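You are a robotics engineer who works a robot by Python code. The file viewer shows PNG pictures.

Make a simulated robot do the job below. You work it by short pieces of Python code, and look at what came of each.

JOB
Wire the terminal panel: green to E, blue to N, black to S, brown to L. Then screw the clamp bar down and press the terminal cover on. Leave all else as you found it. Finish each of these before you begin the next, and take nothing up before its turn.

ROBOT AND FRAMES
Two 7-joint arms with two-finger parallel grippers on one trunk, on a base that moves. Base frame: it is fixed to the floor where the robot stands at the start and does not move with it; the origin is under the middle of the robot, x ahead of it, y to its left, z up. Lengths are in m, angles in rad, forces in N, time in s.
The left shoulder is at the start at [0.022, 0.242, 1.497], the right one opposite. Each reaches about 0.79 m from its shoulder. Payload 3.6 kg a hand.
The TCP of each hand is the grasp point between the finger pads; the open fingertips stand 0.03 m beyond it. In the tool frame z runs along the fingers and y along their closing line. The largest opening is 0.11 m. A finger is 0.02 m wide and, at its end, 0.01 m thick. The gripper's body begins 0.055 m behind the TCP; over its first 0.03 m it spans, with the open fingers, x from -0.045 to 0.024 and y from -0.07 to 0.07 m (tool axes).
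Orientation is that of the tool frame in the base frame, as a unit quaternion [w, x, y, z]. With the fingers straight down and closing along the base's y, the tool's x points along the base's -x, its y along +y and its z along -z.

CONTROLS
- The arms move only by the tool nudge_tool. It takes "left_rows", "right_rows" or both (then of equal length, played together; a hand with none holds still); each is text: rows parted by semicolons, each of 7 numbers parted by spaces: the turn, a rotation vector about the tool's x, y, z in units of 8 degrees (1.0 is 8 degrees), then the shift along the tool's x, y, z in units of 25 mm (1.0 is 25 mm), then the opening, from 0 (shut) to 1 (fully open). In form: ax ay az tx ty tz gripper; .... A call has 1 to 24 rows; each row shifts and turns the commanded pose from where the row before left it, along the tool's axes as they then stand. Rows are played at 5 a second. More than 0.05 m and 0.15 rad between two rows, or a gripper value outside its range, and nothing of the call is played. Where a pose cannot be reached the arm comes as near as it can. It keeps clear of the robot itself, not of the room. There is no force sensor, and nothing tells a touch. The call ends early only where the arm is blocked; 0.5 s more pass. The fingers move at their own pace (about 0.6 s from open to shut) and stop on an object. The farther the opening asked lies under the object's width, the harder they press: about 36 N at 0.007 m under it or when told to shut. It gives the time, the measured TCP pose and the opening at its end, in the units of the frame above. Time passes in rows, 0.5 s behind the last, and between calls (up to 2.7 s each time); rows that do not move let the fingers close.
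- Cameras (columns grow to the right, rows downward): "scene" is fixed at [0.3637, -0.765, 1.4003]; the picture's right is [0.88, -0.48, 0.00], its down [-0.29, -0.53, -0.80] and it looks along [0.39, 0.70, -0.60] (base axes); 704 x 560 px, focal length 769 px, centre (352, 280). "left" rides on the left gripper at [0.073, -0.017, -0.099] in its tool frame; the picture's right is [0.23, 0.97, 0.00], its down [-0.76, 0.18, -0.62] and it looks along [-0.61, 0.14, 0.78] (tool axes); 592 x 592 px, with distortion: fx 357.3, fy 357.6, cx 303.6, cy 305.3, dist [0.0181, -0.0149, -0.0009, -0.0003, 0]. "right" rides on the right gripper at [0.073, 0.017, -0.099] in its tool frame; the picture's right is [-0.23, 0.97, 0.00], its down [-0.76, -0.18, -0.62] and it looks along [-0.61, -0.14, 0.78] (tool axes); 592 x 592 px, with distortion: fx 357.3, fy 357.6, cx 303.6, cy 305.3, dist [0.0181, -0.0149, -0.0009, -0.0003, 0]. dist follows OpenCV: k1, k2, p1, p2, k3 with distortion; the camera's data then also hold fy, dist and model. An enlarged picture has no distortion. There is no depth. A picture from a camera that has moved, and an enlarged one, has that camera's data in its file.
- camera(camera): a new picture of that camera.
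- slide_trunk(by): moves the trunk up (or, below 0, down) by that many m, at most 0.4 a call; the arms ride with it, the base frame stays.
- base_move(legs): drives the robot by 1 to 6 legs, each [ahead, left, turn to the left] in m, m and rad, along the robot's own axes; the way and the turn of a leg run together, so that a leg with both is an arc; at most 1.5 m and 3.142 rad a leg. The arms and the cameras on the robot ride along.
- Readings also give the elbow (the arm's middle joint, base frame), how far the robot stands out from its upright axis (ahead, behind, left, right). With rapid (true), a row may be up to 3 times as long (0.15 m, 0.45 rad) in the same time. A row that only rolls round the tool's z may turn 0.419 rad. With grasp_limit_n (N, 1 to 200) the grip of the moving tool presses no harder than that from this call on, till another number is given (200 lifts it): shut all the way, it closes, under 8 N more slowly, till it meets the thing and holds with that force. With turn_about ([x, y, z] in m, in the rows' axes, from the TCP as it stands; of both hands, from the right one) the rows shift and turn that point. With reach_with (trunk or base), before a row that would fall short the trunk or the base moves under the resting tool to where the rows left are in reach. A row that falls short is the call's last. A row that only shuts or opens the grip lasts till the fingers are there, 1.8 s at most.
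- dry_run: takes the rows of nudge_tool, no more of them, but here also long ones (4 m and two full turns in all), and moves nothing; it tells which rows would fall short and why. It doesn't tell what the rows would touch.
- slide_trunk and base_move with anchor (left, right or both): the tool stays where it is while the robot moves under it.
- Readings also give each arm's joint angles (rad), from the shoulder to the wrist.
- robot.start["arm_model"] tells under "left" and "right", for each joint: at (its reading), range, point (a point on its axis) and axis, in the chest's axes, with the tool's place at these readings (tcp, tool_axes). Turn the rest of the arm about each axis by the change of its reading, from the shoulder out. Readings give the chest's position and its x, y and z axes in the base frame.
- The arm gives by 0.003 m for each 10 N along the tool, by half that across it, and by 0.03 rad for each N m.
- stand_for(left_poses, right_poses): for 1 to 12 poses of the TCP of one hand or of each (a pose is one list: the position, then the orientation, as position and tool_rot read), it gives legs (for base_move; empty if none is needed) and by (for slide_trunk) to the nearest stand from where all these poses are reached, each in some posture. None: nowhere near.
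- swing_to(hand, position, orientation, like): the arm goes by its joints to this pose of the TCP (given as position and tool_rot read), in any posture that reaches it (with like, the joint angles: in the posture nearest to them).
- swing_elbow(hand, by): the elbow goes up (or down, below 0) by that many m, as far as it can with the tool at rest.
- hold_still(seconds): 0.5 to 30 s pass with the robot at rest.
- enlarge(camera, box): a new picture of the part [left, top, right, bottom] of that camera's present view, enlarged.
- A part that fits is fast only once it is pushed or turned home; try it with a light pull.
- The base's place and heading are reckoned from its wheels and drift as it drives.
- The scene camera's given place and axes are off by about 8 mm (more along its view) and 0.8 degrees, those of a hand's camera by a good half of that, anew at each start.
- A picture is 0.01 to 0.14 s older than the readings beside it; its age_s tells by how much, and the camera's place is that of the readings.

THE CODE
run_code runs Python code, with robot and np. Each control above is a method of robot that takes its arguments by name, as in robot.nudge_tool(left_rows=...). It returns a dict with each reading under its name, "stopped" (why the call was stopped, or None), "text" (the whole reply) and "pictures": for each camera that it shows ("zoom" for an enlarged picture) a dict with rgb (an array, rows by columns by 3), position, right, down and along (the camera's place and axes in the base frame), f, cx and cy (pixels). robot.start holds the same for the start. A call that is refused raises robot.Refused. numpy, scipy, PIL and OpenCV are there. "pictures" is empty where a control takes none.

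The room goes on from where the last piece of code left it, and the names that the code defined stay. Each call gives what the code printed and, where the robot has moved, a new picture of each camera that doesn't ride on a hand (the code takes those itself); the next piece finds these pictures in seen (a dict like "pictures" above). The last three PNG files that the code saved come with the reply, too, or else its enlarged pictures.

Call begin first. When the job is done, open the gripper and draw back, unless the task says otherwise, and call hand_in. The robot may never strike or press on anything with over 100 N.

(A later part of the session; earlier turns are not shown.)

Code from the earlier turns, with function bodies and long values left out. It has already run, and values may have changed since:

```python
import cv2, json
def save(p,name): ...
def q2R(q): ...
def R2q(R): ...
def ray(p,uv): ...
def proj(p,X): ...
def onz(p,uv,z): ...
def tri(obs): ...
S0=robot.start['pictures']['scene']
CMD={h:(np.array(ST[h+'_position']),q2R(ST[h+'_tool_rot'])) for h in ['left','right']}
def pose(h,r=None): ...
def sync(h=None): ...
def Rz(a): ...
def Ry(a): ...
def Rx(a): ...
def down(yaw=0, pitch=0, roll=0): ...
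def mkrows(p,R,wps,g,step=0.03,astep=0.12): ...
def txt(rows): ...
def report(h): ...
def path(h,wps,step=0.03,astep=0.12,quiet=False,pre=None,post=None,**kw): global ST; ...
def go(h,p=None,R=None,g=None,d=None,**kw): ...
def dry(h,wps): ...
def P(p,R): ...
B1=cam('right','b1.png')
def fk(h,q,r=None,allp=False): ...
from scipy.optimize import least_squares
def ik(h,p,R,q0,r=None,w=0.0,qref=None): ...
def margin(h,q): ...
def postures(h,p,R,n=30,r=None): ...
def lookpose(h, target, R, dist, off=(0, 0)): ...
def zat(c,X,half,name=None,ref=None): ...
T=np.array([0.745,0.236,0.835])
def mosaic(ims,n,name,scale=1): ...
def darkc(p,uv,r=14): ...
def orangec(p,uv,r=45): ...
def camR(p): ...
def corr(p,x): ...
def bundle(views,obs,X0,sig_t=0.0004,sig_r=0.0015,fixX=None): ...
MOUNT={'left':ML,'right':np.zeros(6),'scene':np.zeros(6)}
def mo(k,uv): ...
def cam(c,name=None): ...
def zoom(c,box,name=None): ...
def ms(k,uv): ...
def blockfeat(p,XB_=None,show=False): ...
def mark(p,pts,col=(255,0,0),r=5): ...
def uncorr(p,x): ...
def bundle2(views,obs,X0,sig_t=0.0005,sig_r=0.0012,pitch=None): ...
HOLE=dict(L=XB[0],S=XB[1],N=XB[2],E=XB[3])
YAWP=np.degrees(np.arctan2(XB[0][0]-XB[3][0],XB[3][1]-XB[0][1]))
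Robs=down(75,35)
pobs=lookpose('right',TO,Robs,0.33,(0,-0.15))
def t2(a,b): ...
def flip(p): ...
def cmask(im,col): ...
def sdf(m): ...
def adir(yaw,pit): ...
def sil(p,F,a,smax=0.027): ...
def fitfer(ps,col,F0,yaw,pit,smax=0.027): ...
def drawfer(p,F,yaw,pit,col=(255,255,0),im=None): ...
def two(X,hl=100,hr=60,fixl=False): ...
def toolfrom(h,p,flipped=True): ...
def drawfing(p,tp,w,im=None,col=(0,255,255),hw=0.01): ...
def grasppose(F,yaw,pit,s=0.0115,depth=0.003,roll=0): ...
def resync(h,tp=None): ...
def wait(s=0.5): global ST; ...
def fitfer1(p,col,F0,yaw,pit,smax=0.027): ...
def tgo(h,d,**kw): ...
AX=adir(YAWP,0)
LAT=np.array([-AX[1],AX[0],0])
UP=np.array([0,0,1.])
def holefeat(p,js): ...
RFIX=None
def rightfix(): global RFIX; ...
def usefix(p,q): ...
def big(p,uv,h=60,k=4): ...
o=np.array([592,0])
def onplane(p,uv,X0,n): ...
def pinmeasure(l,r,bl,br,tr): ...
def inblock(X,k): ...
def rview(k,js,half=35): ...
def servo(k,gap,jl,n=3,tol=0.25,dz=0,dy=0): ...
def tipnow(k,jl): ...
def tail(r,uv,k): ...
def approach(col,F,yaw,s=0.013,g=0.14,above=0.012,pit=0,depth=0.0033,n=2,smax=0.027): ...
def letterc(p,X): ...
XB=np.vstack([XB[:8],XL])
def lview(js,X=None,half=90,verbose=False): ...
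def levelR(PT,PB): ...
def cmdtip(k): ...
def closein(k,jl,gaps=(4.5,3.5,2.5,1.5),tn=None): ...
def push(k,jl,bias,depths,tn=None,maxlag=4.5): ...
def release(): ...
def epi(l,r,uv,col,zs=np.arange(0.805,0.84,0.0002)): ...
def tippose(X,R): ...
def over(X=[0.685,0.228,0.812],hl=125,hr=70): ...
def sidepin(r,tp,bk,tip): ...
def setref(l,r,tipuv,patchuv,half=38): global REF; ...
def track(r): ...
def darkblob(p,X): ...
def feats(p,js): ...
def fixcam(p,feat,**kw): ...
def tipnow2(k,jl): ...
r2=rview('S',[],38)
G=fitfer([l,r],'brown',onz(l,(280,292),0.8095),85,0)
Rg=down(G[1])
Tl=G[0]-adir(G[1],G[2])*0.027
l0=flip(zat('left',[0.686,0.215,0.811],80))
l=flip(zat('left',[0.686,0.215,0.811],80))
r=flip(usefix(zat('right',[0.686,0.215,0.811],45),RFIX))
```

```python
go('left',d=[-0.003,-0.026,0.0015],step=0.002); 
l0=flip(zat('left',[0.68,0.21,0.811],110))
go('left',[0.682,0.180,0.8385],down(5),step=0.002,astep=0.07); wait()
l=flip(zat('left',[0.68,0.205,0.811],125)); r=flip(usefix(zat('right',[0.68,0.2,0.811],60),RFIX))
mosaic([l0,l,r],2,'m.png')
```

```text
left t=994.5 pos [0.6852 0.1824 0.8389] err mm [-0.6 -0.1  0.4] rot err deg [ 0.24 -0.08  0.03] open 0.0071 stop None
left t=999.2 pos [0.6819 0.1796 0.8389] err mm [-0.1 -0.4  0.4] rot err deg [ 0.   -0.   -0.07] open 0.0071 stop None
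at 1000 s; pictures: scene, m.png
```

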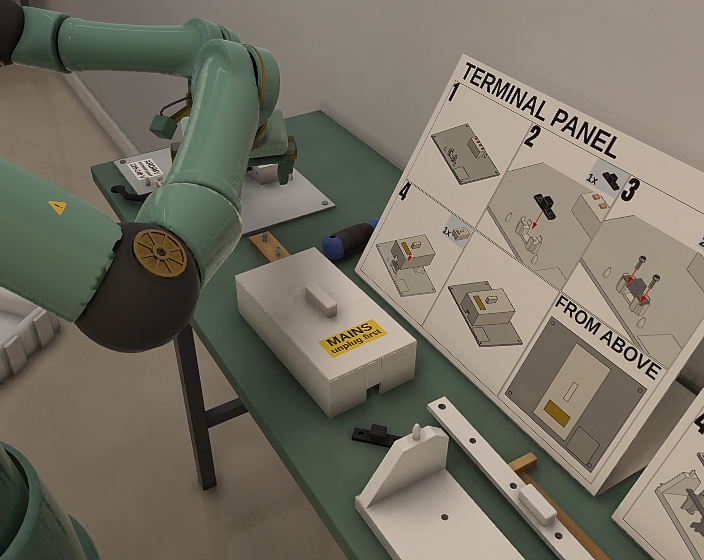

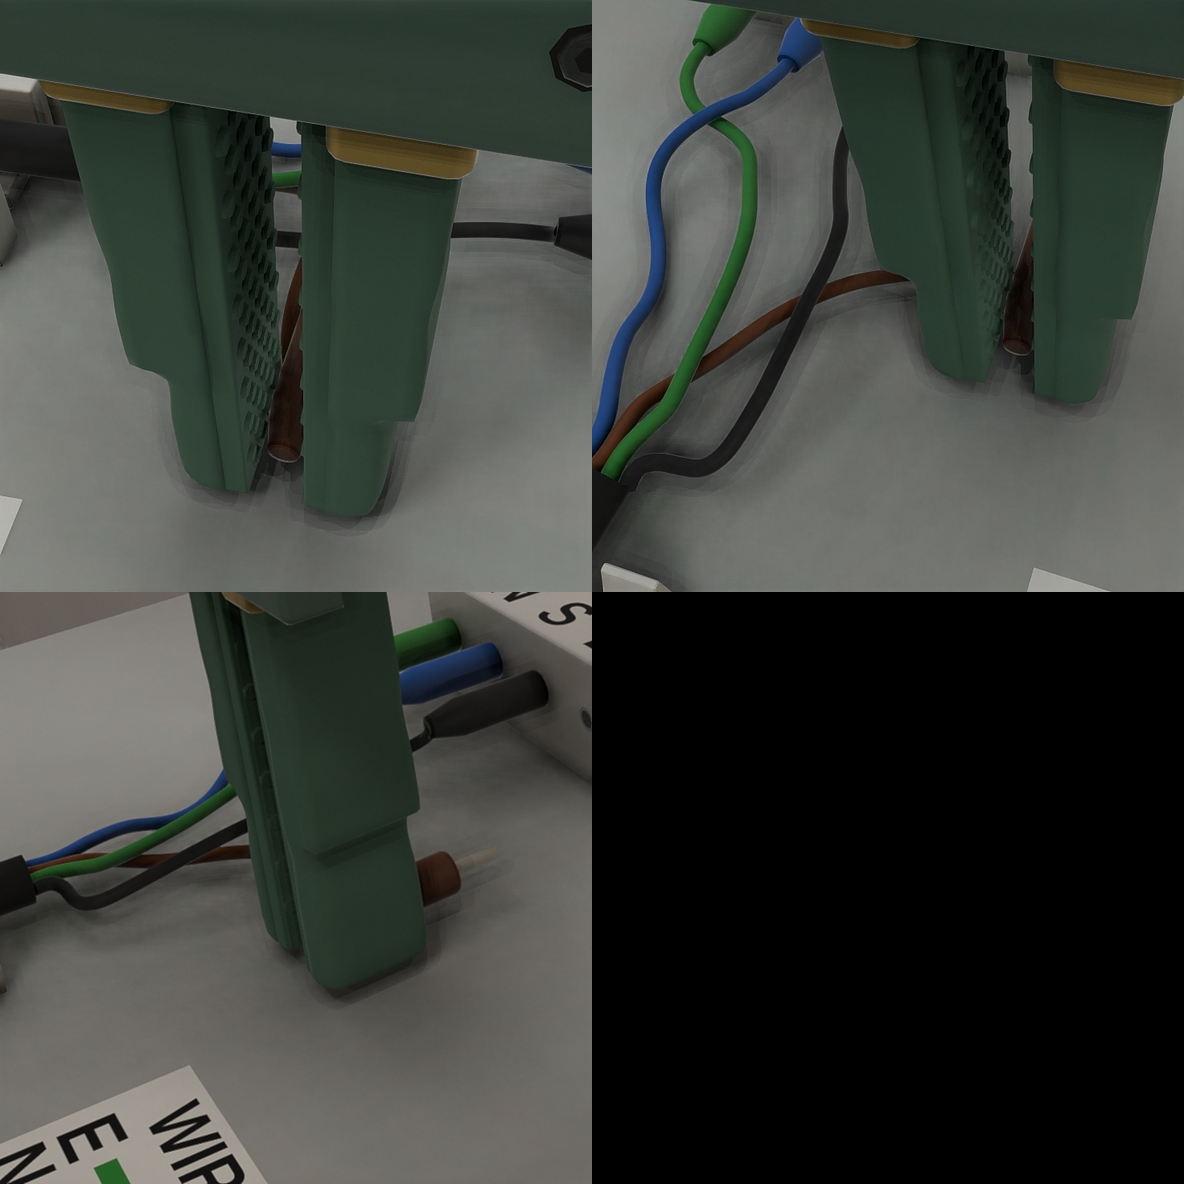

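```python
go('left',d=-UP*0.0015,quiet=True); go('left',g=0.105,quiet=True); go('left',d=UP*0.025,step=0.004,quiet=True)
go('left',[0.695,0.19,0.875],down(YAWP),g=0.6,step=0.01); wait(1)
l,r=over([0.685,0.2,0.811],115,60); mosaic([l,r],2,'m.png')
```

```text
left t=1003.8 pos [0.6947 0.1907 0.8764] err mm [-0.3  0.7  1.4] rot err deg [-0.12  0.11  0.15] open 0.0659 stop None
fix 5 pts, shift mm [ 0.02  0.22 -0.14] rms px 0.08
at 1005 s; pictures: scene, m.png
```

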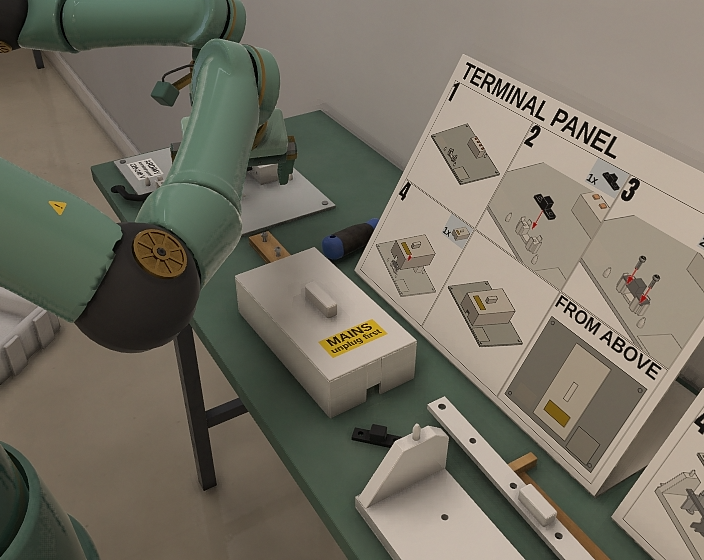

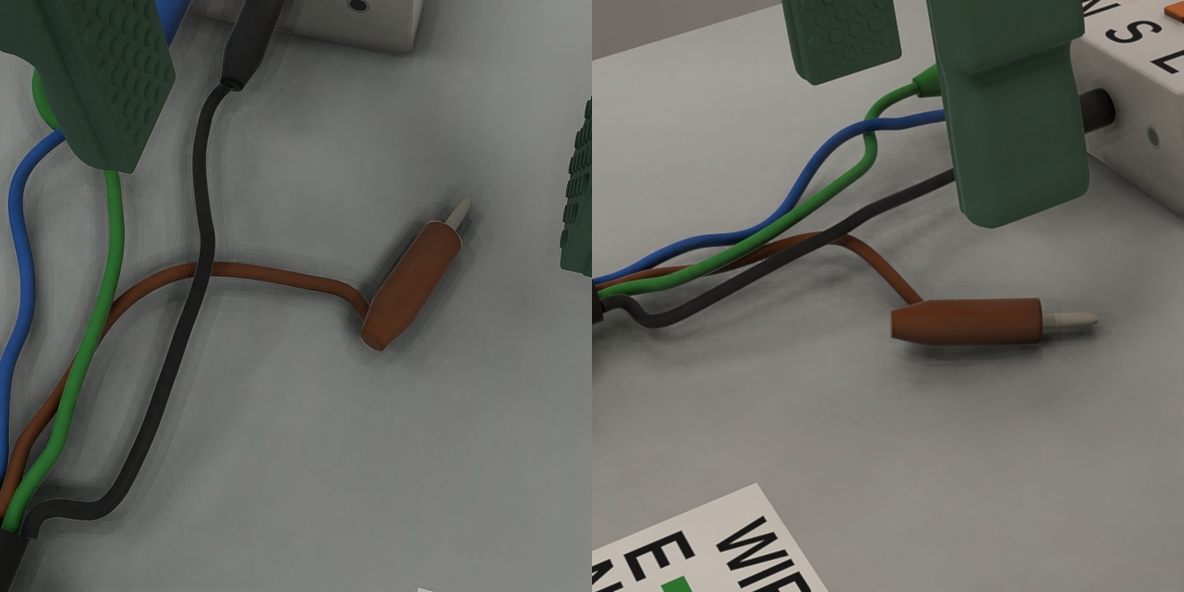

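```python
F0=onz(l,(445,235),0.8095); B0=onz(l,(375,345),0.8095); yb=np.degrees(np.arctan2(*(F0-B0)[[1,0]])); print(F0,yb)
G=fitfer([l,r],'brown',F0,yb,0); print(G)
G1,l0=approach('brown',np.r_[G[0][:2],0.8095],G[1],s=0.008,g=0.15)
go('left',d=-UP*0.012,step=0.003); tgo('left',[0.0042,0,0],step=0.002); wait()
l=flip(zat('left',G1[0]-adir(G1[1],0)*0.012,85)); r=flip(usefix(zat('right',G1[0]-adir(G1[1],0)*0.012,40),RFIX))
mosaic([drawfer(l0,*G1[:3]),l,r],2,'m.png')
```

```text
[0.7052 0.1756 0.8095] -17.5077563069266
(array([0.7051, 0.1759, 0.8098]), np.float64(-16.38854713945362), np.float64(-13.202886660693121), np.float64(0.2611056254121024))
[0.7057 0.1753 0.8095] [-18.68   0.     0.54] [ 0.6  0.3 -0.1]
[0.706  0.1757 0.8095] [-18.52   0.     0.54] [-0.4  0.1  0.6]
left t=1010.8 pos [0.6977 0.1774 0.838 ] err mm [-0.1 -1.2  1.6] rot err deg [ 0.06  0.34 -0.12] open 0.0161 stop None
left t=1011.8 pos [0.6949 0.179  0.8389] err mm [ 1.1 -0.9  2.5] rot err deg [ 0.15  0.21 -0.12] open 0.0161 stop None
at 1015 s; pictures: scene, m.png
```

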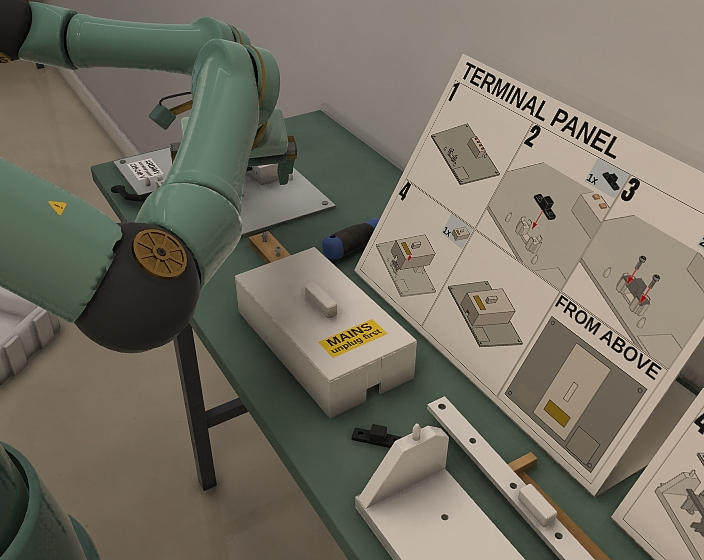

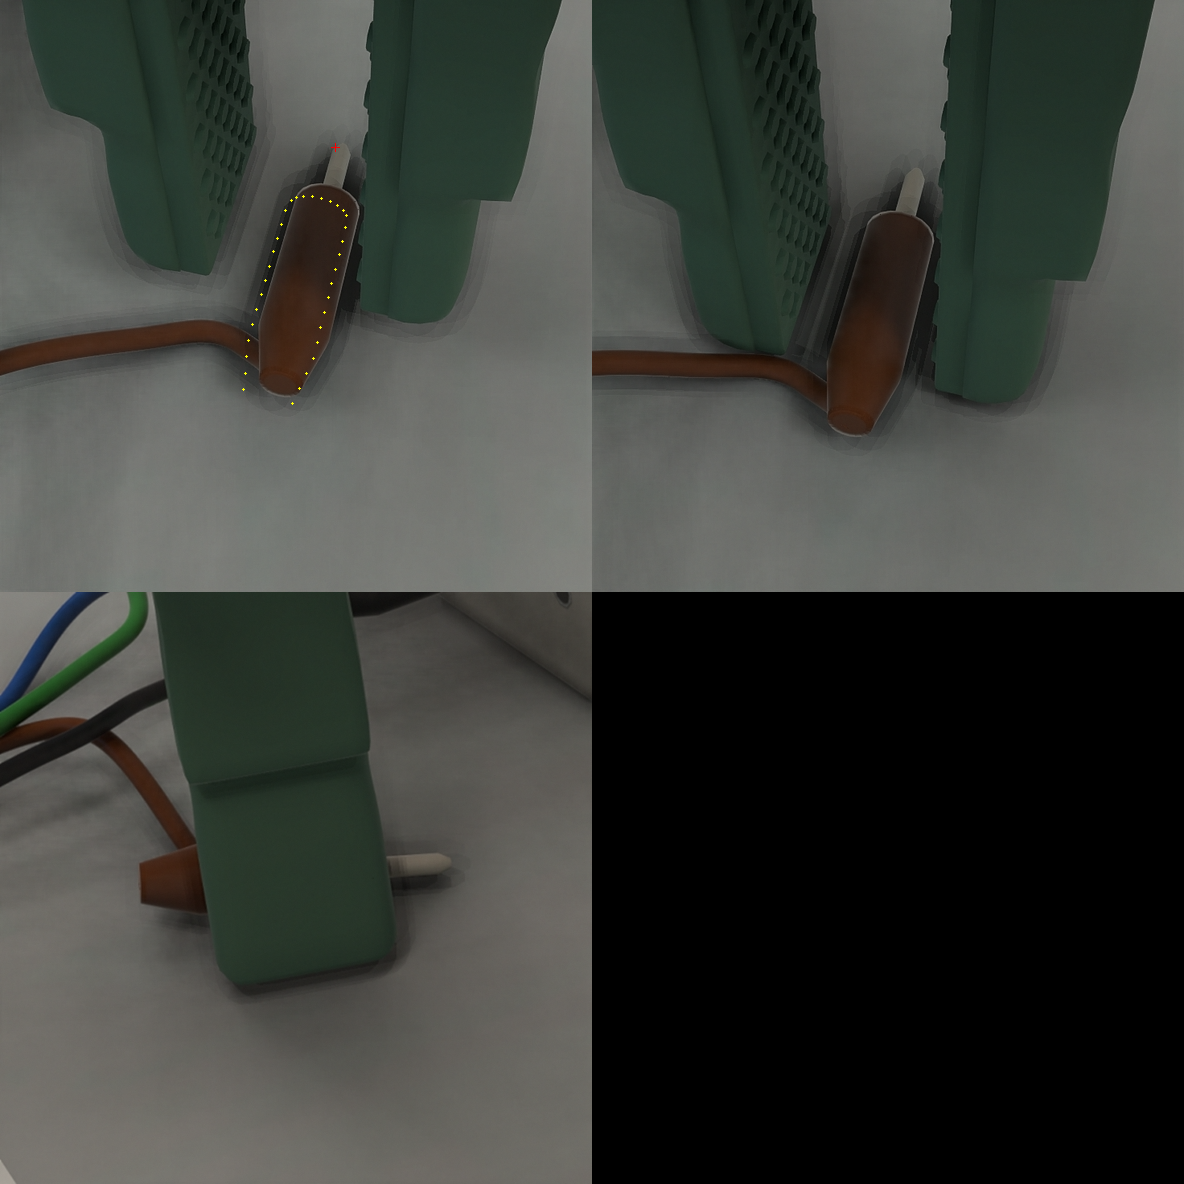

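```python
go('left',g=0,grasp_limit_n=30); wait()
PT=np.array([-0.019,0.0003,0.027]); Ri=down(YAWP,8)
p0=CMD['left'][0]
path('left',[(p0+[0.0,0.003,0.008],CMD['left'][1]),(HOLE['L']-AX*0.014+UP*0.001-Ri@PT,Ri)],step=0.003,astep=0.06); wait()
go('right',pobs,Robs,step=0.01); wait()
rightfix()
l=flip(zat('left',[0.72,0.222,0.826],125))
r=flip(usefix(zat('right',[0.718,0.205,0.826],50),RFIX))
mosaic([mark(l,proj(l,XB)),mark(r,proj(r,XB))],2,'m.png')
```

```text
left t=1019.2 pos [0.6944 0.1788 0.8388] err mm [ 0.6 -1.1  2.4] rot err deg [0.26 0.19 0.11] open 0.0071 stop None
left t=1022.7 pos [0.7099 0.2039 0.8483] err mm [-1.5  0.3  1.6] rot err deg [-0.    0.32  0.04] open 0.007 stop None
right t=1024.8 pos [0.6522 0.0664 0.9254] err mm [-2.1 -0.2 -1. ] rot err deg [-0.12  0.18 -0.11] open 0.1102 stop None
fix 5 pts, shift mm [ 0.67  1.92 -1.2 ] rms px 0.11
at 1025 s; pictures: scene, m.png
```

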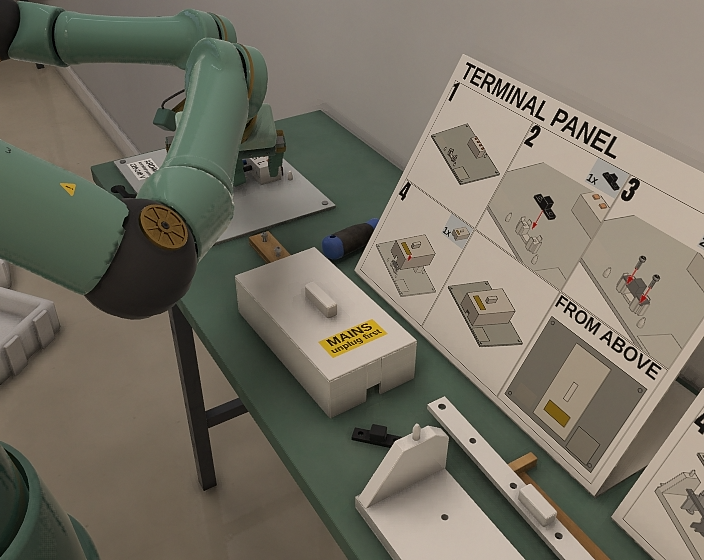

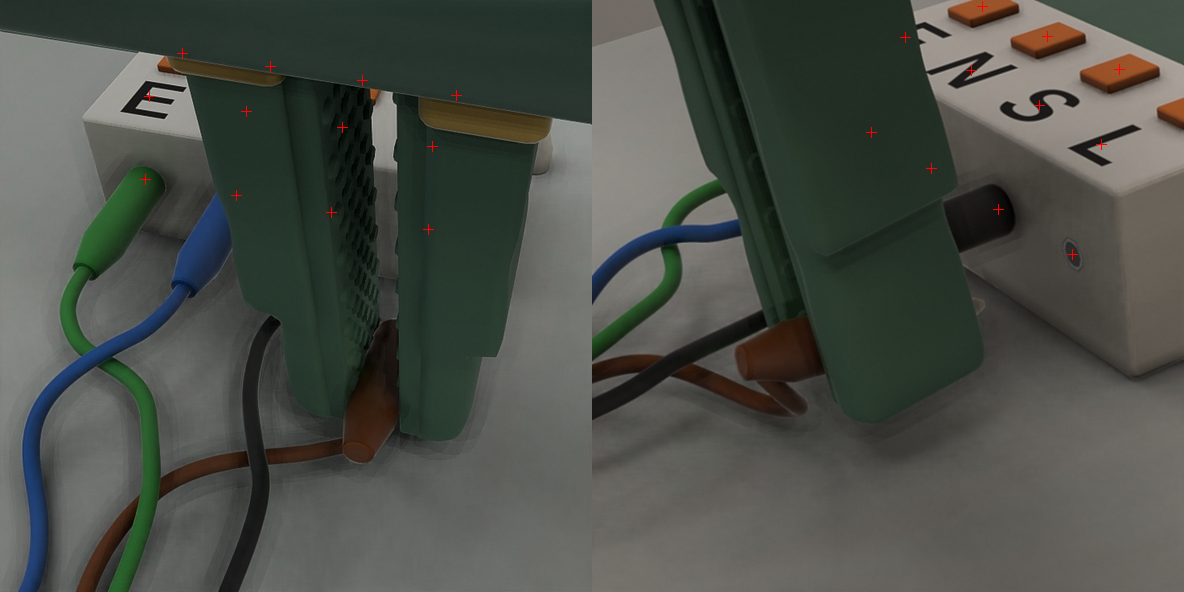

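```python
TL=np.array([0.73,0.205,0.825])
RH=down(98,8); pH=lookpose('right',TL,RH,0.32,(0,-0.1)); RL=down(96,28); pL=lookpose('right',TL,RL,0.29,(0,-0.15)); print(pH,pL,pL+RL@[0.073,0.017,-0.099])
dry('right',[(pH,RH),(pL,RL)])
bd=np.array([0.7527,-0.0691,0.81]); 
# board top-left corner, from the scene and the first right-hand picture
print(tri([(S0,(355,272)),(corr(B1,MOUNT['right']),(401,286))]))
o_,d_=ray(S0,(463,55)); print([ (o_+d_*(y-o_[1])/d_[1]).round(3) for y in (-0.06,-0.05)])
for p,R in ((pH,RH),(pL,RL)): print([(p+R@v).round(3) for v in ([0,0.07,-0.07],[0,-0.07,-0.07],[0.09,0.017,-0.11],[0,0,-0.2])])
```

```text
[0.725  0.0834 0.9791] [0.7285 0.0717 0.9263] [ 0.7232 -0.0404  0.9794]
every row is in reach
(array([ 0.7578, -0.0664,  0.8112]), array([0.005, 0.005]))
[array([ 0.902, -0.06 ,  1.067]), array([ 0.909, -0.05 ,  1.062])]
[array([0.657, 0.064, 1.048]), array([0.796, 0.083, 1.048]), array([ 0.723, -0.022,  1.075]), array([0.729, 0.056, 1.177])]
[array([0.662, 0.032, 0.988]), array([0.802, 0.046, 0.988]), array([ 0.725, -0.06 ,  0.981]), array([ 0.738, -0.022,  1.103])]
at 1025 s; pictures: scene
```

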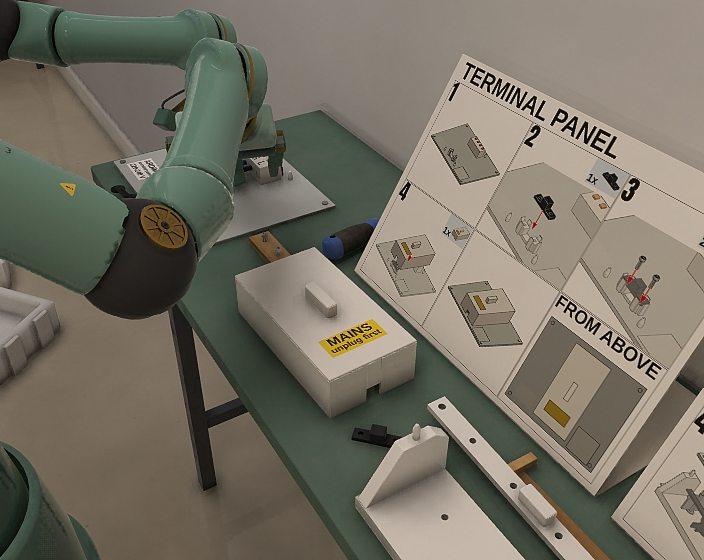

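```python
def rightfix(js=[8,9],half=60):
    global RFIX
    z=zat('right',T+[0.012,-0.005,0.003],half); f={j:u for j,u in blockfeat(z).items() if j>=4}; f.update(feats(z,js)); RFIX=fixcam(z,f,verbose=True); return RFIX
go('right',pH,RH,step=0.01); wait(1); rightfix(); rH=flip(usefix(zat('right',[0.722,0.205,0.826],45),RFIX))
go('right',pL,RL,step=0.01); wait(1); rightfix(); rL=flip(usefix(zat('right',[0.722,0.205,0.826],48),RFIX))
l=flip(zat('left',[0.72,0.222,0.826],125))
mosaic([mark(rH,proj(rH,XB)),mark(rL,proj(rL,XB)),l],2,'m.png')
```

```text
right t=1027.5 pos [0.7255 0.0838 0.9786] err mm [ 0.5  0.4 -0.5] rot err deg [-0.28 -0.01 -0.03] open 0.1102 stop None
fix 6 pts, shift mm [-0.16  0.13 -0.05] rms px 0.10
right t=1030.9 pos [0.7277 0.0722 0.925 ] err mm [-0.8  0.5 -1.3] rot err deg [-0.13  0.04 -0.14] open 0.1102 stop None
fix 6 pts, shift mm [-1.22  0.76 -0.8 ] rms px 0.13
at 1032 s; pictures: scene, m.png
```

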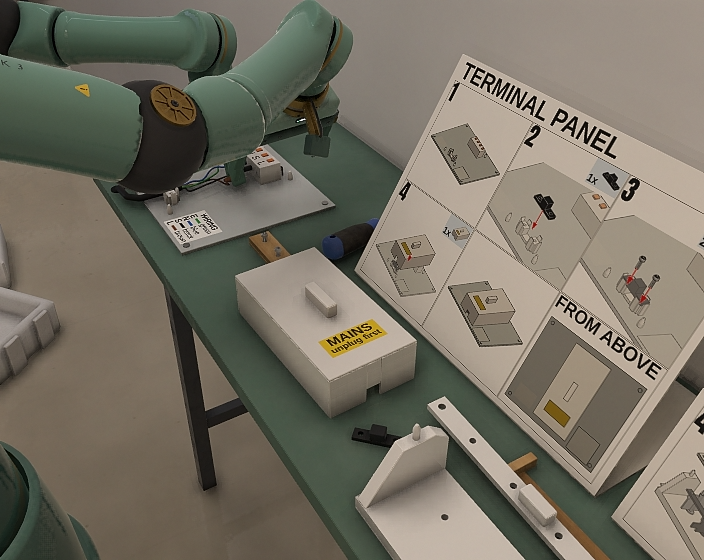

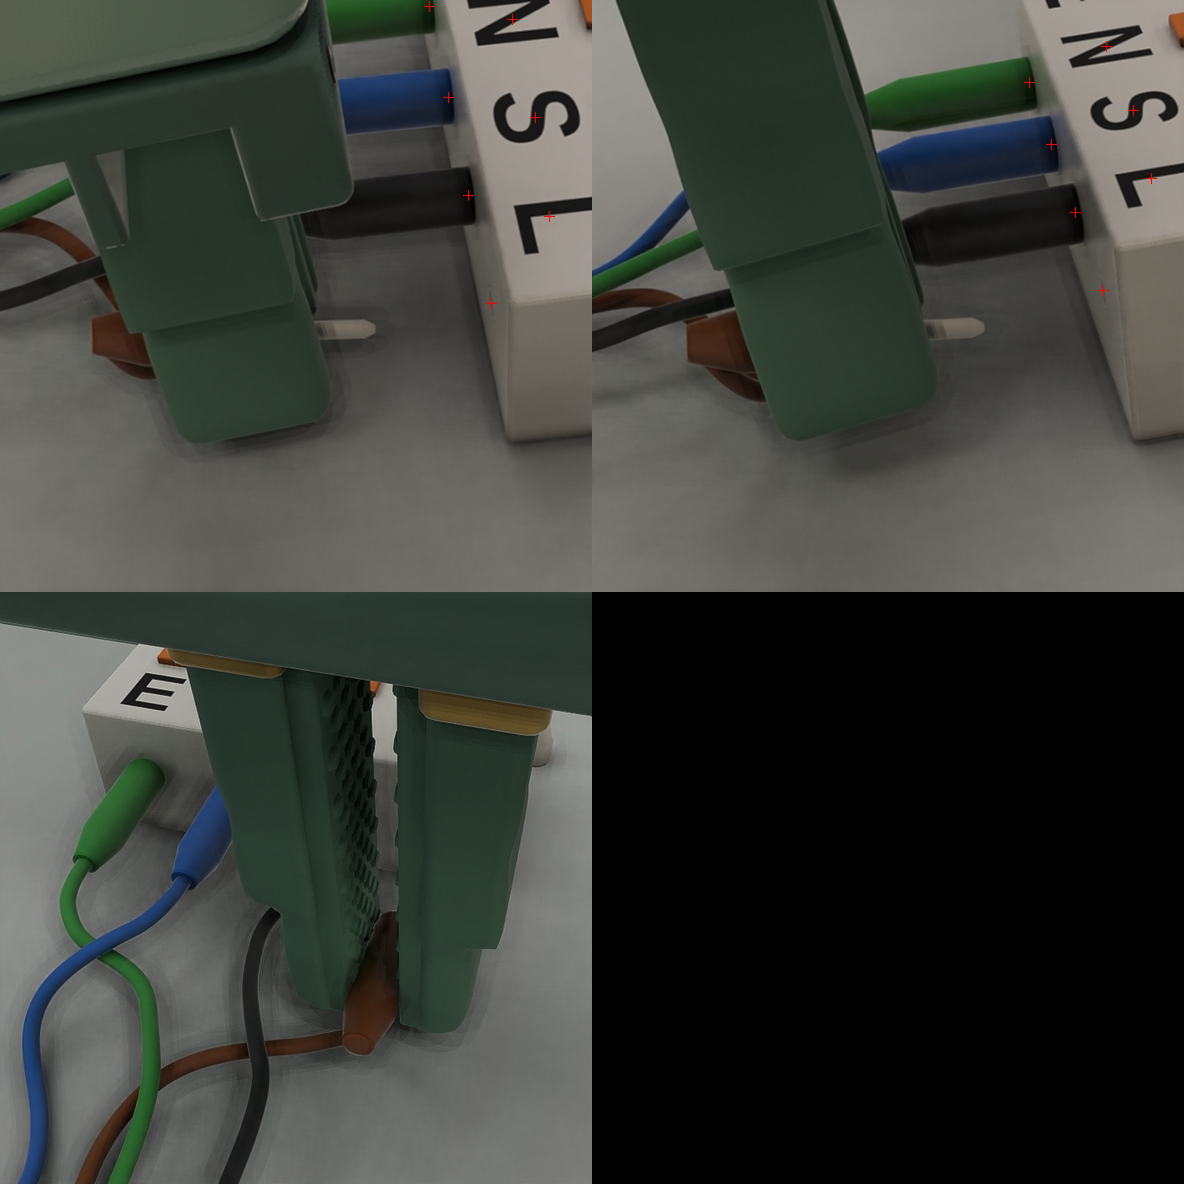

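```python
tipW,e1=tri([(rH,(376,329)),(rL,(985-592,327))]); tailW,e2=tri([(rH,(93,337)),(rL,(687-592,342))])
a=tipW-tailW; print(inblock(tipW,'L'),e1,inblock(tailW,'L'),e2,np.linalg.norm(a),'yaw',np.degrees(np.arctan2(a[1],a[0])),'pitch',np.degrees(np.arcsin(a[2]/np.linalg.norm(a))))
f=feats(l,[11]); print(f); XX=np.vstack([XB,tailW]); f[12]=np.array([358,1043-592.]); lf=fixcam(l,f,X=XX,verbose=True); tp=toolfrom('left',lf)
PT=tp[1].T@(tipW-tp[0]); PB=tp[1].T@(tailW-tp[0]); print(PT,PB,tp[0],CMD['left'][0])
Qw=onplane(rL,(722-592,268),tp[0]+tp[1]@[0,-0.016,0.01],tp[1][:,1]); PQ=tp[1].T@(Qw-tp[0]); print(PQ)
```

```text
[-15.68  -0.41  -2.22] [0. 0.] [-53.22  -1.14   3.56] [0. 0.] 0.03798895052217228 yaw 2.6855481727923496 pitch -8.75071549121829
{11: array([149.508 ,  98.9806])}
fix 2 pts, shift mm [ 0.26 -0.51  1.11] rms px 1.49
[-0.0179  0.0008  0.0305] [0.0185 0.     0.0198] [0.7105 0.2026 0.8473] [0.7114 0.2036 0.8467]
[ 0.0088 -0.016   0.0013]
at 1032 s; pictures: none, as the robot has not moved
```

```python
CMD['left']=(tp[0].copy()*0.5+CMD['left'][0]*0.5+np.array([-0.0004,0,0.0005]),CMD['left'][1])
Ri=Rz(-0.8)@levelR(PT,PB); print(Ri@(PT-PB))
go('left',HOLE['L']-AX*0.0075-Ri@PT,Ri,step=0.002,astep=0.03); wait()
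rightfix()
l=flip(zat('left',[0.72,0.228,0.826],125)); r=flip(usefix(zat('right',HOLE['L']-AX*0.012+UP*0.004,48),RFIX))
mosaic([mark(l,proj(l,XB)),mark(r,proj(r,XB))],2,'m.png'); print(feats(l,[11]),feats(r,[8,9]))
```

```text
[ 0.038   0.0013 -0.    ]
left t=1033.2 pos [0.7164 0.2035 0.8463] err mm [ 1.8 -0.   0.5] rot err deg [ 0.13  0.14 -0.05] open 0.007 stop None
fix 6 pts, shift mm [-1.21  0.64 -0.75] rms px 0.16
{11: array([181.4073, 104.7613])} {8: array([447.7576, 190.0868]), 9: array([429.638 , 122.0395])}
at 1034 s; pictures: scene, m.png
```

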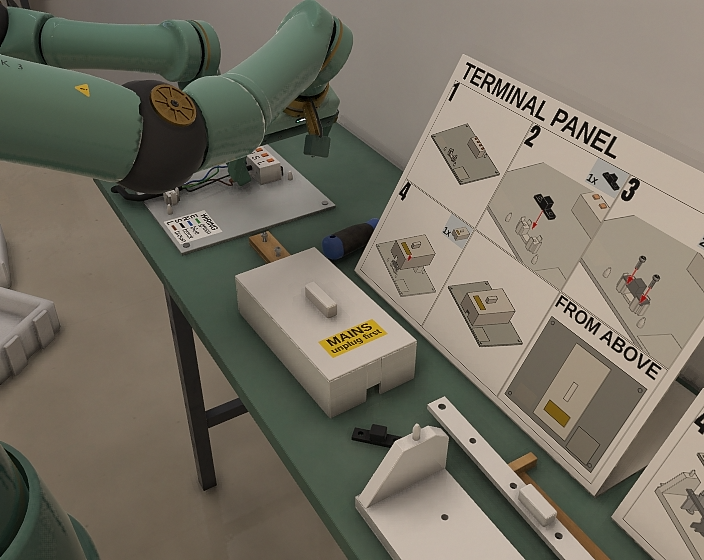

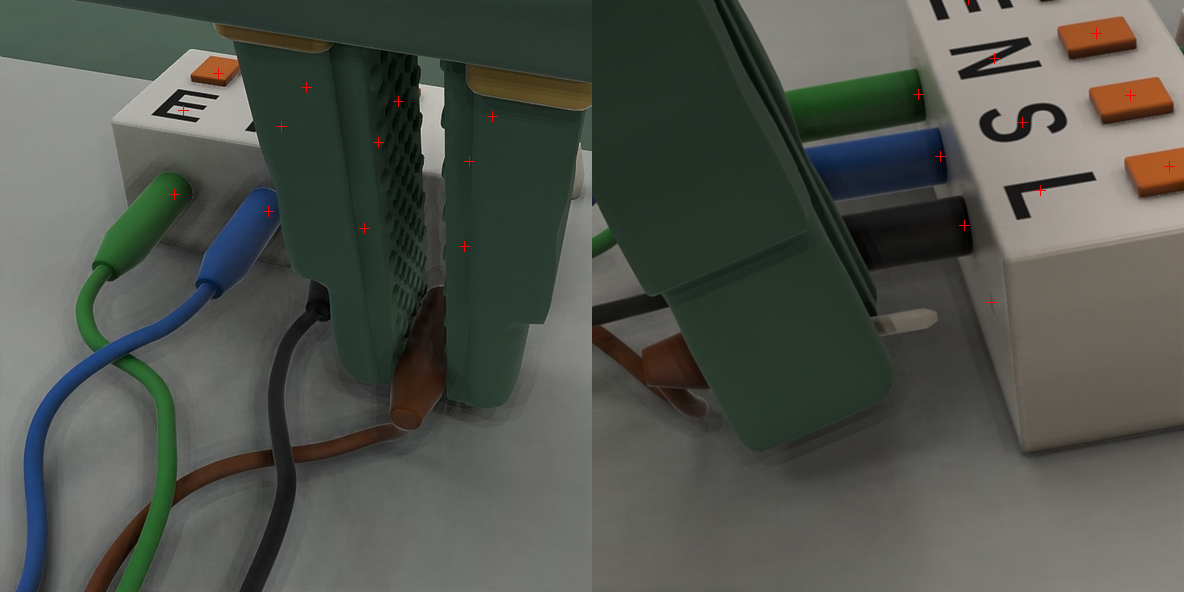

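```python
def joint(l,fl,r,uv,Ptool):
    js=list(fl); U=np.array([fl[j] for j in js]); t0,R=toolfrom('left',l)
    def f(x):
        q=dict(l); q['position']=l['position']+x
        return np.r_[(proj(q,XB[js])-U).ravel()/0.5,(proj(r,t0+x+R@Ptool)[0]-uv)/1.0,x/0.003]
    s=least_squares(f,np.zeros(3),x_scale=1e-3); return (t0+s.x,R),s.fun[:-3].round(1)
def lfe(l):
    f=feats(l,[11]); f.update({j:u for j,u in blockfeat(l).items() if j==7}); return f
r=fixcam(r,feats(r,[8,9]),sig_t=0.0005)
tp,res=joint(l,lfe(l),r,np.array([939-592,317]),PT); print(res,inblock(tp[0]+tp[1]@PT,'L'),inblock(tp[0]+tp[1]@PB,'L'),proj(r,tp[0]+tp[1]@PB)+o)
u,v=735-592,275
PQ=tp[1].T@(onplane(r,(u,v),tp[0]+tp[1]@[0,-0.016,0.01],tp[1][:,1])-tp[0])
REF=dict(T=cv2.cvtColor(r['rgb'],cv2.COLOR_RGB2GRAY)[v-45:v+31,u-55:u+80].astype(np.float32),off=(55,45))
def track(r):
    g=cv2.cvtColor(r['rgb'],cv2.COLOR_RGB2GRAY).astype(np.float32); M=cv2.matchTemplate(g,REF['T'],cv2.TM_CCOEFF_NORMED)
    y,x=np.unravel_index(M.argmax(),M.shape); f=lambda a,b,c:0.5*(a-c)/(a-2*b+c)
    return np.array([x+f(*M[y,x-1:x+2]),y+f(*M[y-1:y+2,x])])+REF['off'],M.max()
def tipnow3(k,jl):
    global LAST
    l=flip(zat('left',[0.72,0.228,0.826],125)); r=flip(usefix(zat('right',HOLE['L']-AX*0.012+UP*0.004,48),RFIX)); r=fixcam(r,feats(r,[8,9]),sig_t=0.0005)
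    uv,sc=track(r); tp,res=joint(l,lfe(l),r,uv,PQ); LAST=(l,r,tp)
    if sc<0.9 or np.abs(res).max()>4: print('check',sc,res)
    return inblock(tp[0]+tp[1]@PT,k)
print(tipnow3('L',None))
bias=closein('L',None,tn=tipnow3)
l,r,tp=LAST; mosaic([l,mark(r,proj(r,np.vstack([XB[0],tp[0]+tp[1]@PT])))],2,'m.png')
```

```text
[-0.3 -0.6 -0.1 -0.3  0.  -1.3] [-6.92 -0.07 -0.66] [-44.91  -0.17  -0.57] [[646.2397 365.5411]]
[-6.91 -0.04 -0.62]
gap 4.5 [-3.75  0.   -0.79] bias [ 0.75  0.   -0.79]
gap 3.5 [-4.12  0.21  0.77] bias [ 0.44  0.1  -0.4 ]
gap 2.5 [-2.36  0.34 -0.46] bias [ 0.49  0.22 -0.56]
gap 1.5 [-2.01  0.24  0.1 ] bias [ 0.36  0.28 -0.54]
at 1036 s; pictures: scene, m.png
```

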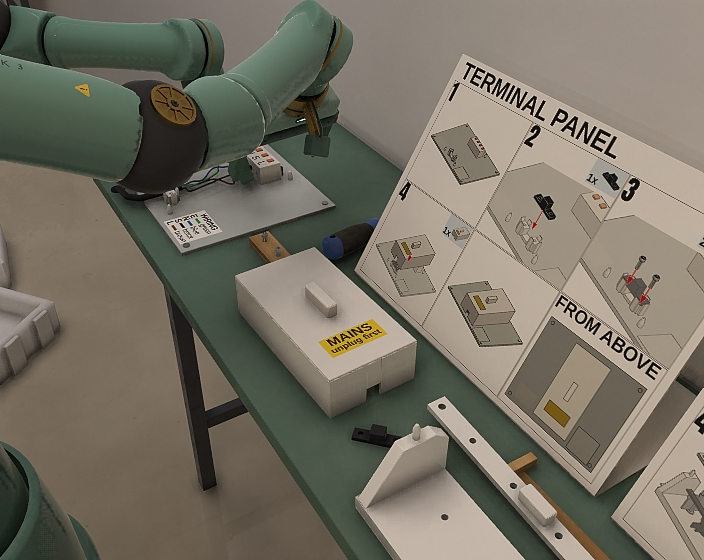

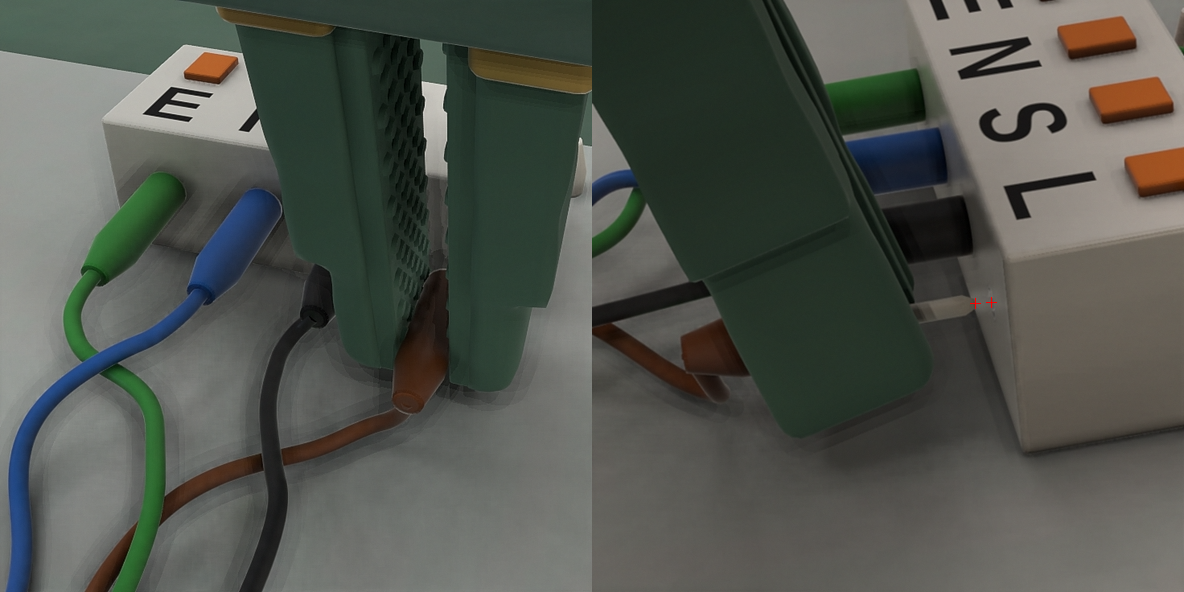

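```python
push('L',None,bias,[2,4.5,7,9],tn=tipnow3,maxlag=3.2)
l,r,tp=LAST; mosaic([l,mark(r,proj(r,np.vstack([XB[0]])))],2,'m.png')
```

```text
ask 2 [ 1.2   0.22 -1.  ] [0.142, -0.006, 0.99, 0.002] 0.007
ask 4.5 [ 3.57  0.51 -0.69] [0.141, -0.006, 0.99, 0.001] 0.007
ask 7 [ 4.83  0.43 -0.51] [0.141, -0.006, 0.99, 0.002] 0.007
ask 9 [ 6.1   0.55 -0.64] [0.139, -0.005, 0.99, 0.001] 0.007
at 1040 s; pictures: scene, m.png
```

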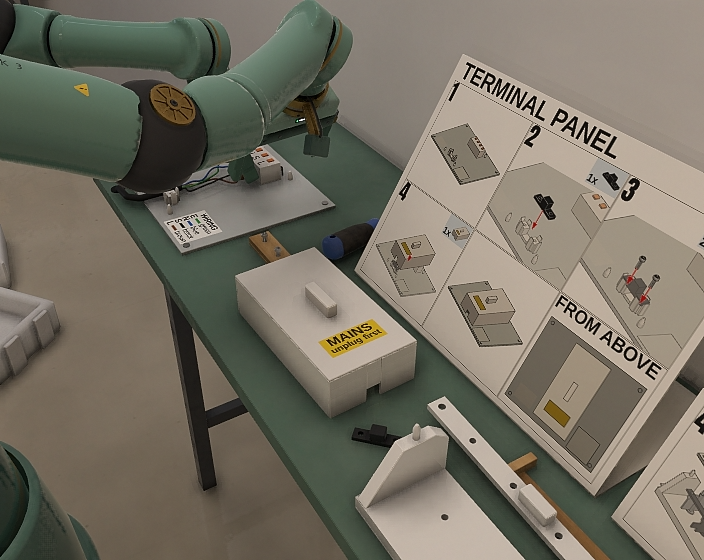

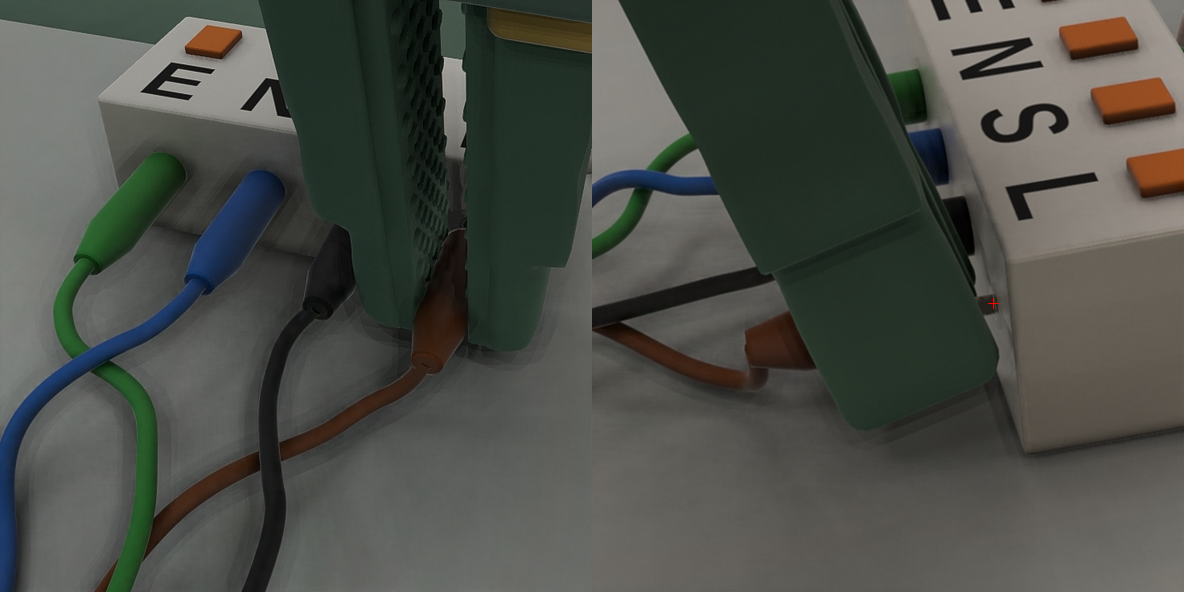

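```python
push('L',None,bias,[10.7],tn=tipnow3,maxlag=3.2)
t=tipnow3('L',None); push('L',None,bias,[t[0]+0.3],tn=tipnow3)
go('left',g=0.1,quiet=True)
PT=np.array([-0.0245,0.0006,0.0255]); Ri=down(YAWP)
go('left',HOLE['L']+AX*(t[0]-bias[0])/1000-LAT*bias[1]/1000-UP*bias[2]/1000-Ri@PT,Ri,step=0.0015,astep=0.05); wait()
l=flip(zat('left',[0.72,0.228,0.826],125)); r=flip(usefix(zat('right',HOLE['L']-AX*0.012+UP*0.004,48),RFIX))
mosaic([l,r],2,'m.png')
```

```text
ask 10.7 [ 7.3   0.42 -0.56] [0.138, -0.005, 0.99, 0.002] 0.007
ask 7.59 [ 7.44  0.49 -0.6 ] [0.141, -0.007, 0.99, 0.003] 0.007
left t=1043.8 pos [0.7297 0.2025 0.8481] err mm [-0.8 -1.   0.4] rot err deg [0.23 0.   0.04] open 0.0107 stop None
at 1044 s; pictures: scene, m.png
```

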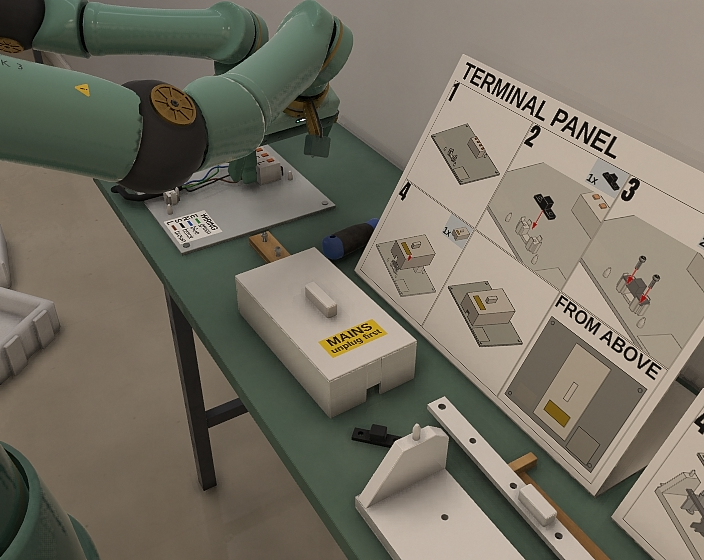

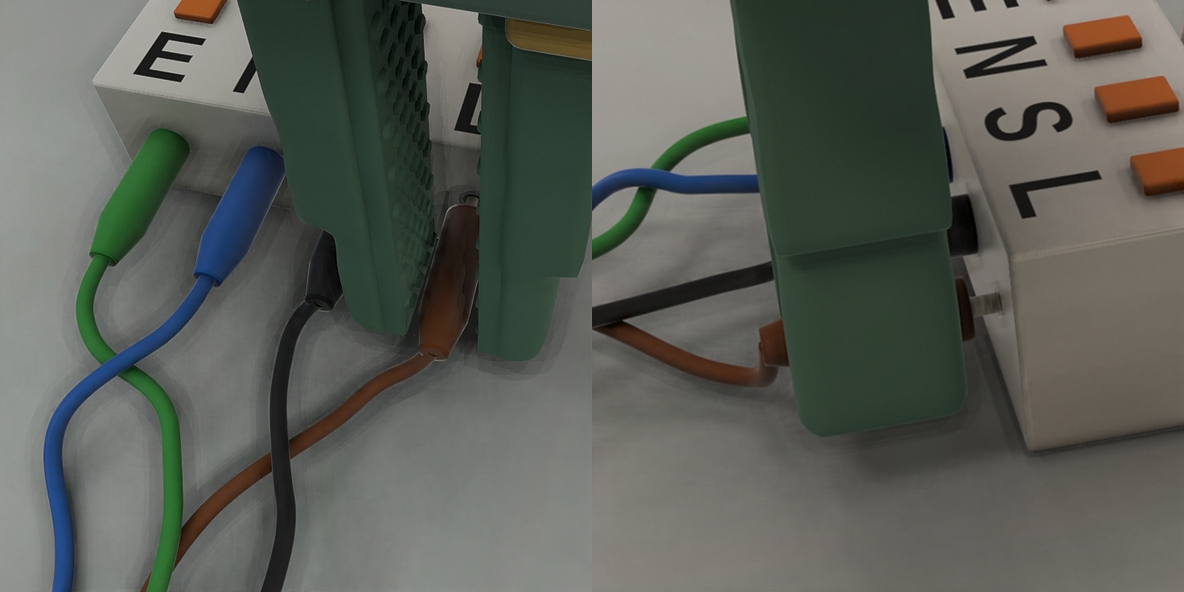

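```python
go('left',d=LAT*0.0006,quiet=True); go('left',g=0,grasp_limit_n=30); wait()
ims=[]
for d in (0.004,0.002,0.0015,0.001):
    go('left',d=AX*d,step=0.001)
    ims.append(flip(usefix(zat('right',HOLE['L']-AX*0.012+UP*0.004,40),RFIX)))
mosaic(ims,2,'m.png')
```

```text
left t=1045.4 pos [0.7306 0.2049 0.8474] err mm [ 0.2  0.8 -0.3] rot err deg [0.11 0.   0.04] open 0.0067 stop None
left t=1047.0 pos [0.7324 0.2046 0.8489] err mm [-2.   0.4  1.2] rot err deg [-0.    0.34 -0.19] open 0.0066 stop None
left t=1047.7 pos [0.7337 0.2051 0.8487] err mm [-2.7  0.8  1. ] rot err deg [ 0.11  0.35 -0.19] open 0.0072 stop None
left t=1048.3 pos [0.7366 0.2048 0.8476] err mm [-1.3  0.5 -0.1] rot err deg [ 0.11  0.35 -0.19] open 0.0073 stop None
left t=1048.7 pos [0.7367 0.2048 0.8476] err mm [-2.2  0.4 -0.1] rot err deg [ 0.11  0.35 -0.08] open 0.0073 stop None
at 1049 s; pictures: scene, m.png
```

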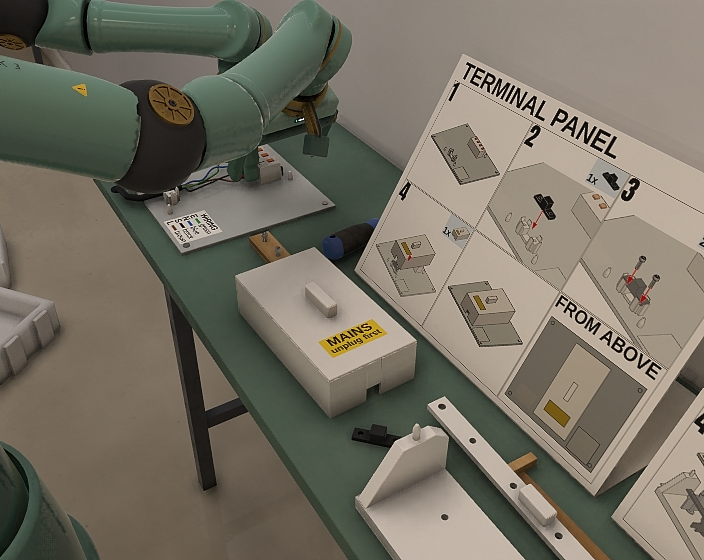

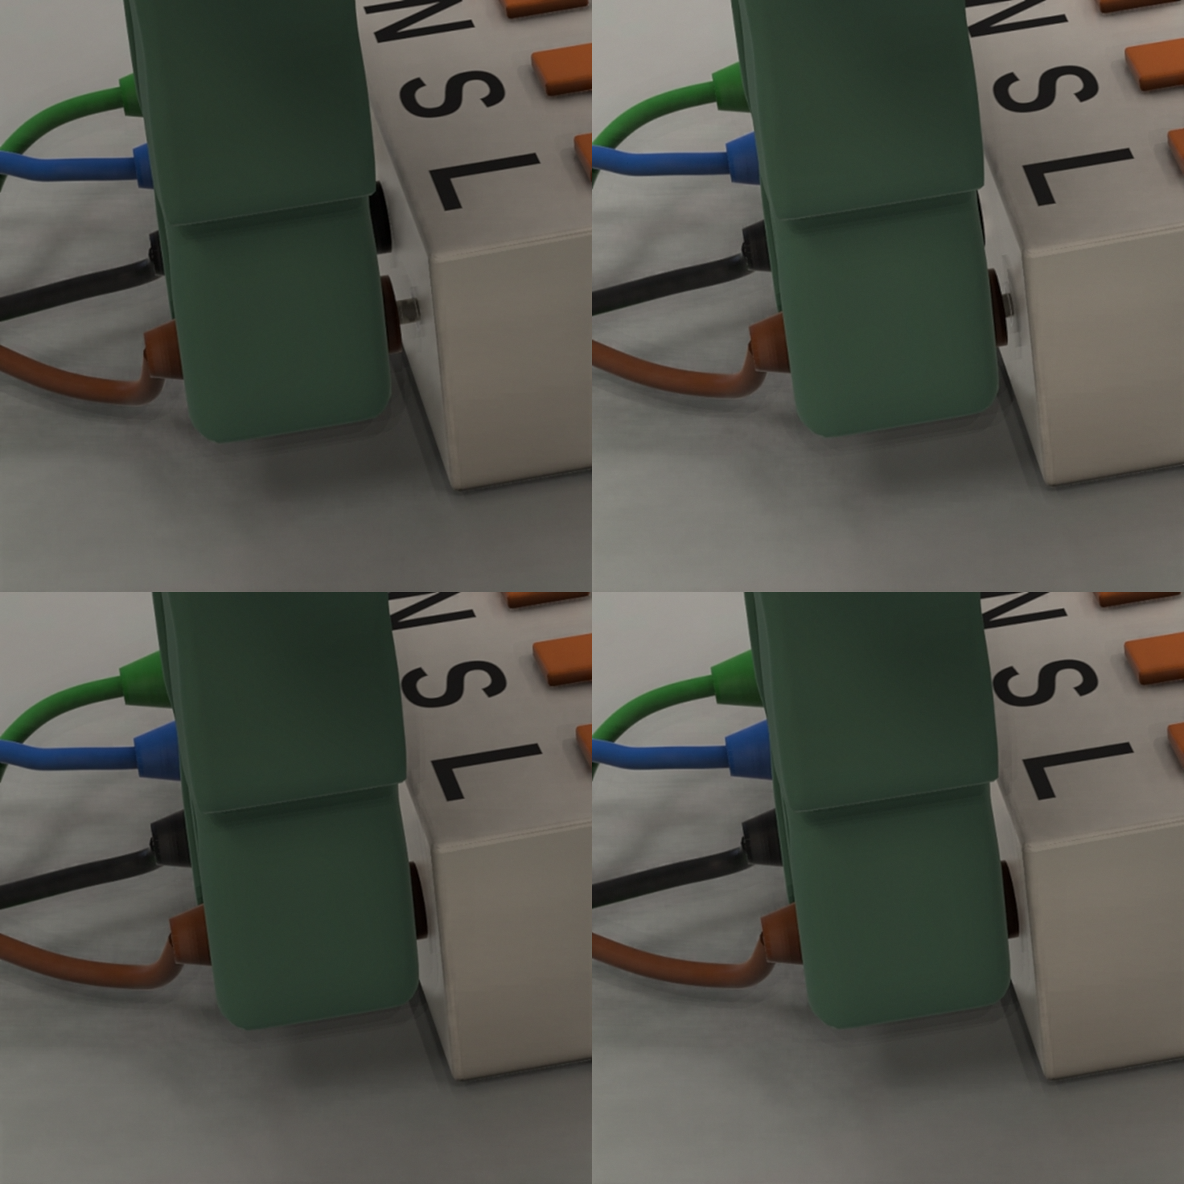

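```python
go('left',d=AX*0.001,step=0.001)
release()
go('left',[0.68,0.26,0.90],down(YAWP),g=0.9,step=0.01); wait()
l=flip(zat('left',[0.68,0.232,0.815],135)); r=flip(usefix(zat('right',[0.728,0.235,0.823],42),RFIX))
mosaic([l,r],2,'m.png')
```

```text
left t=1049.0 pos [0.7367 0.2048 0.8476] err mm [-3.2  0.4 -0.1] rot err deg [ 0.11  0.46 -0.08] open 0.0073 stop None
left t=1055.3 pos [0.6785 0.2613 0.9005] err mm [-1.5  1.3  0.5] rot err deg [-0.    0.11 -0.08] open 0.0988 stop None
at 1056 s; pictures: scene, m.png
```

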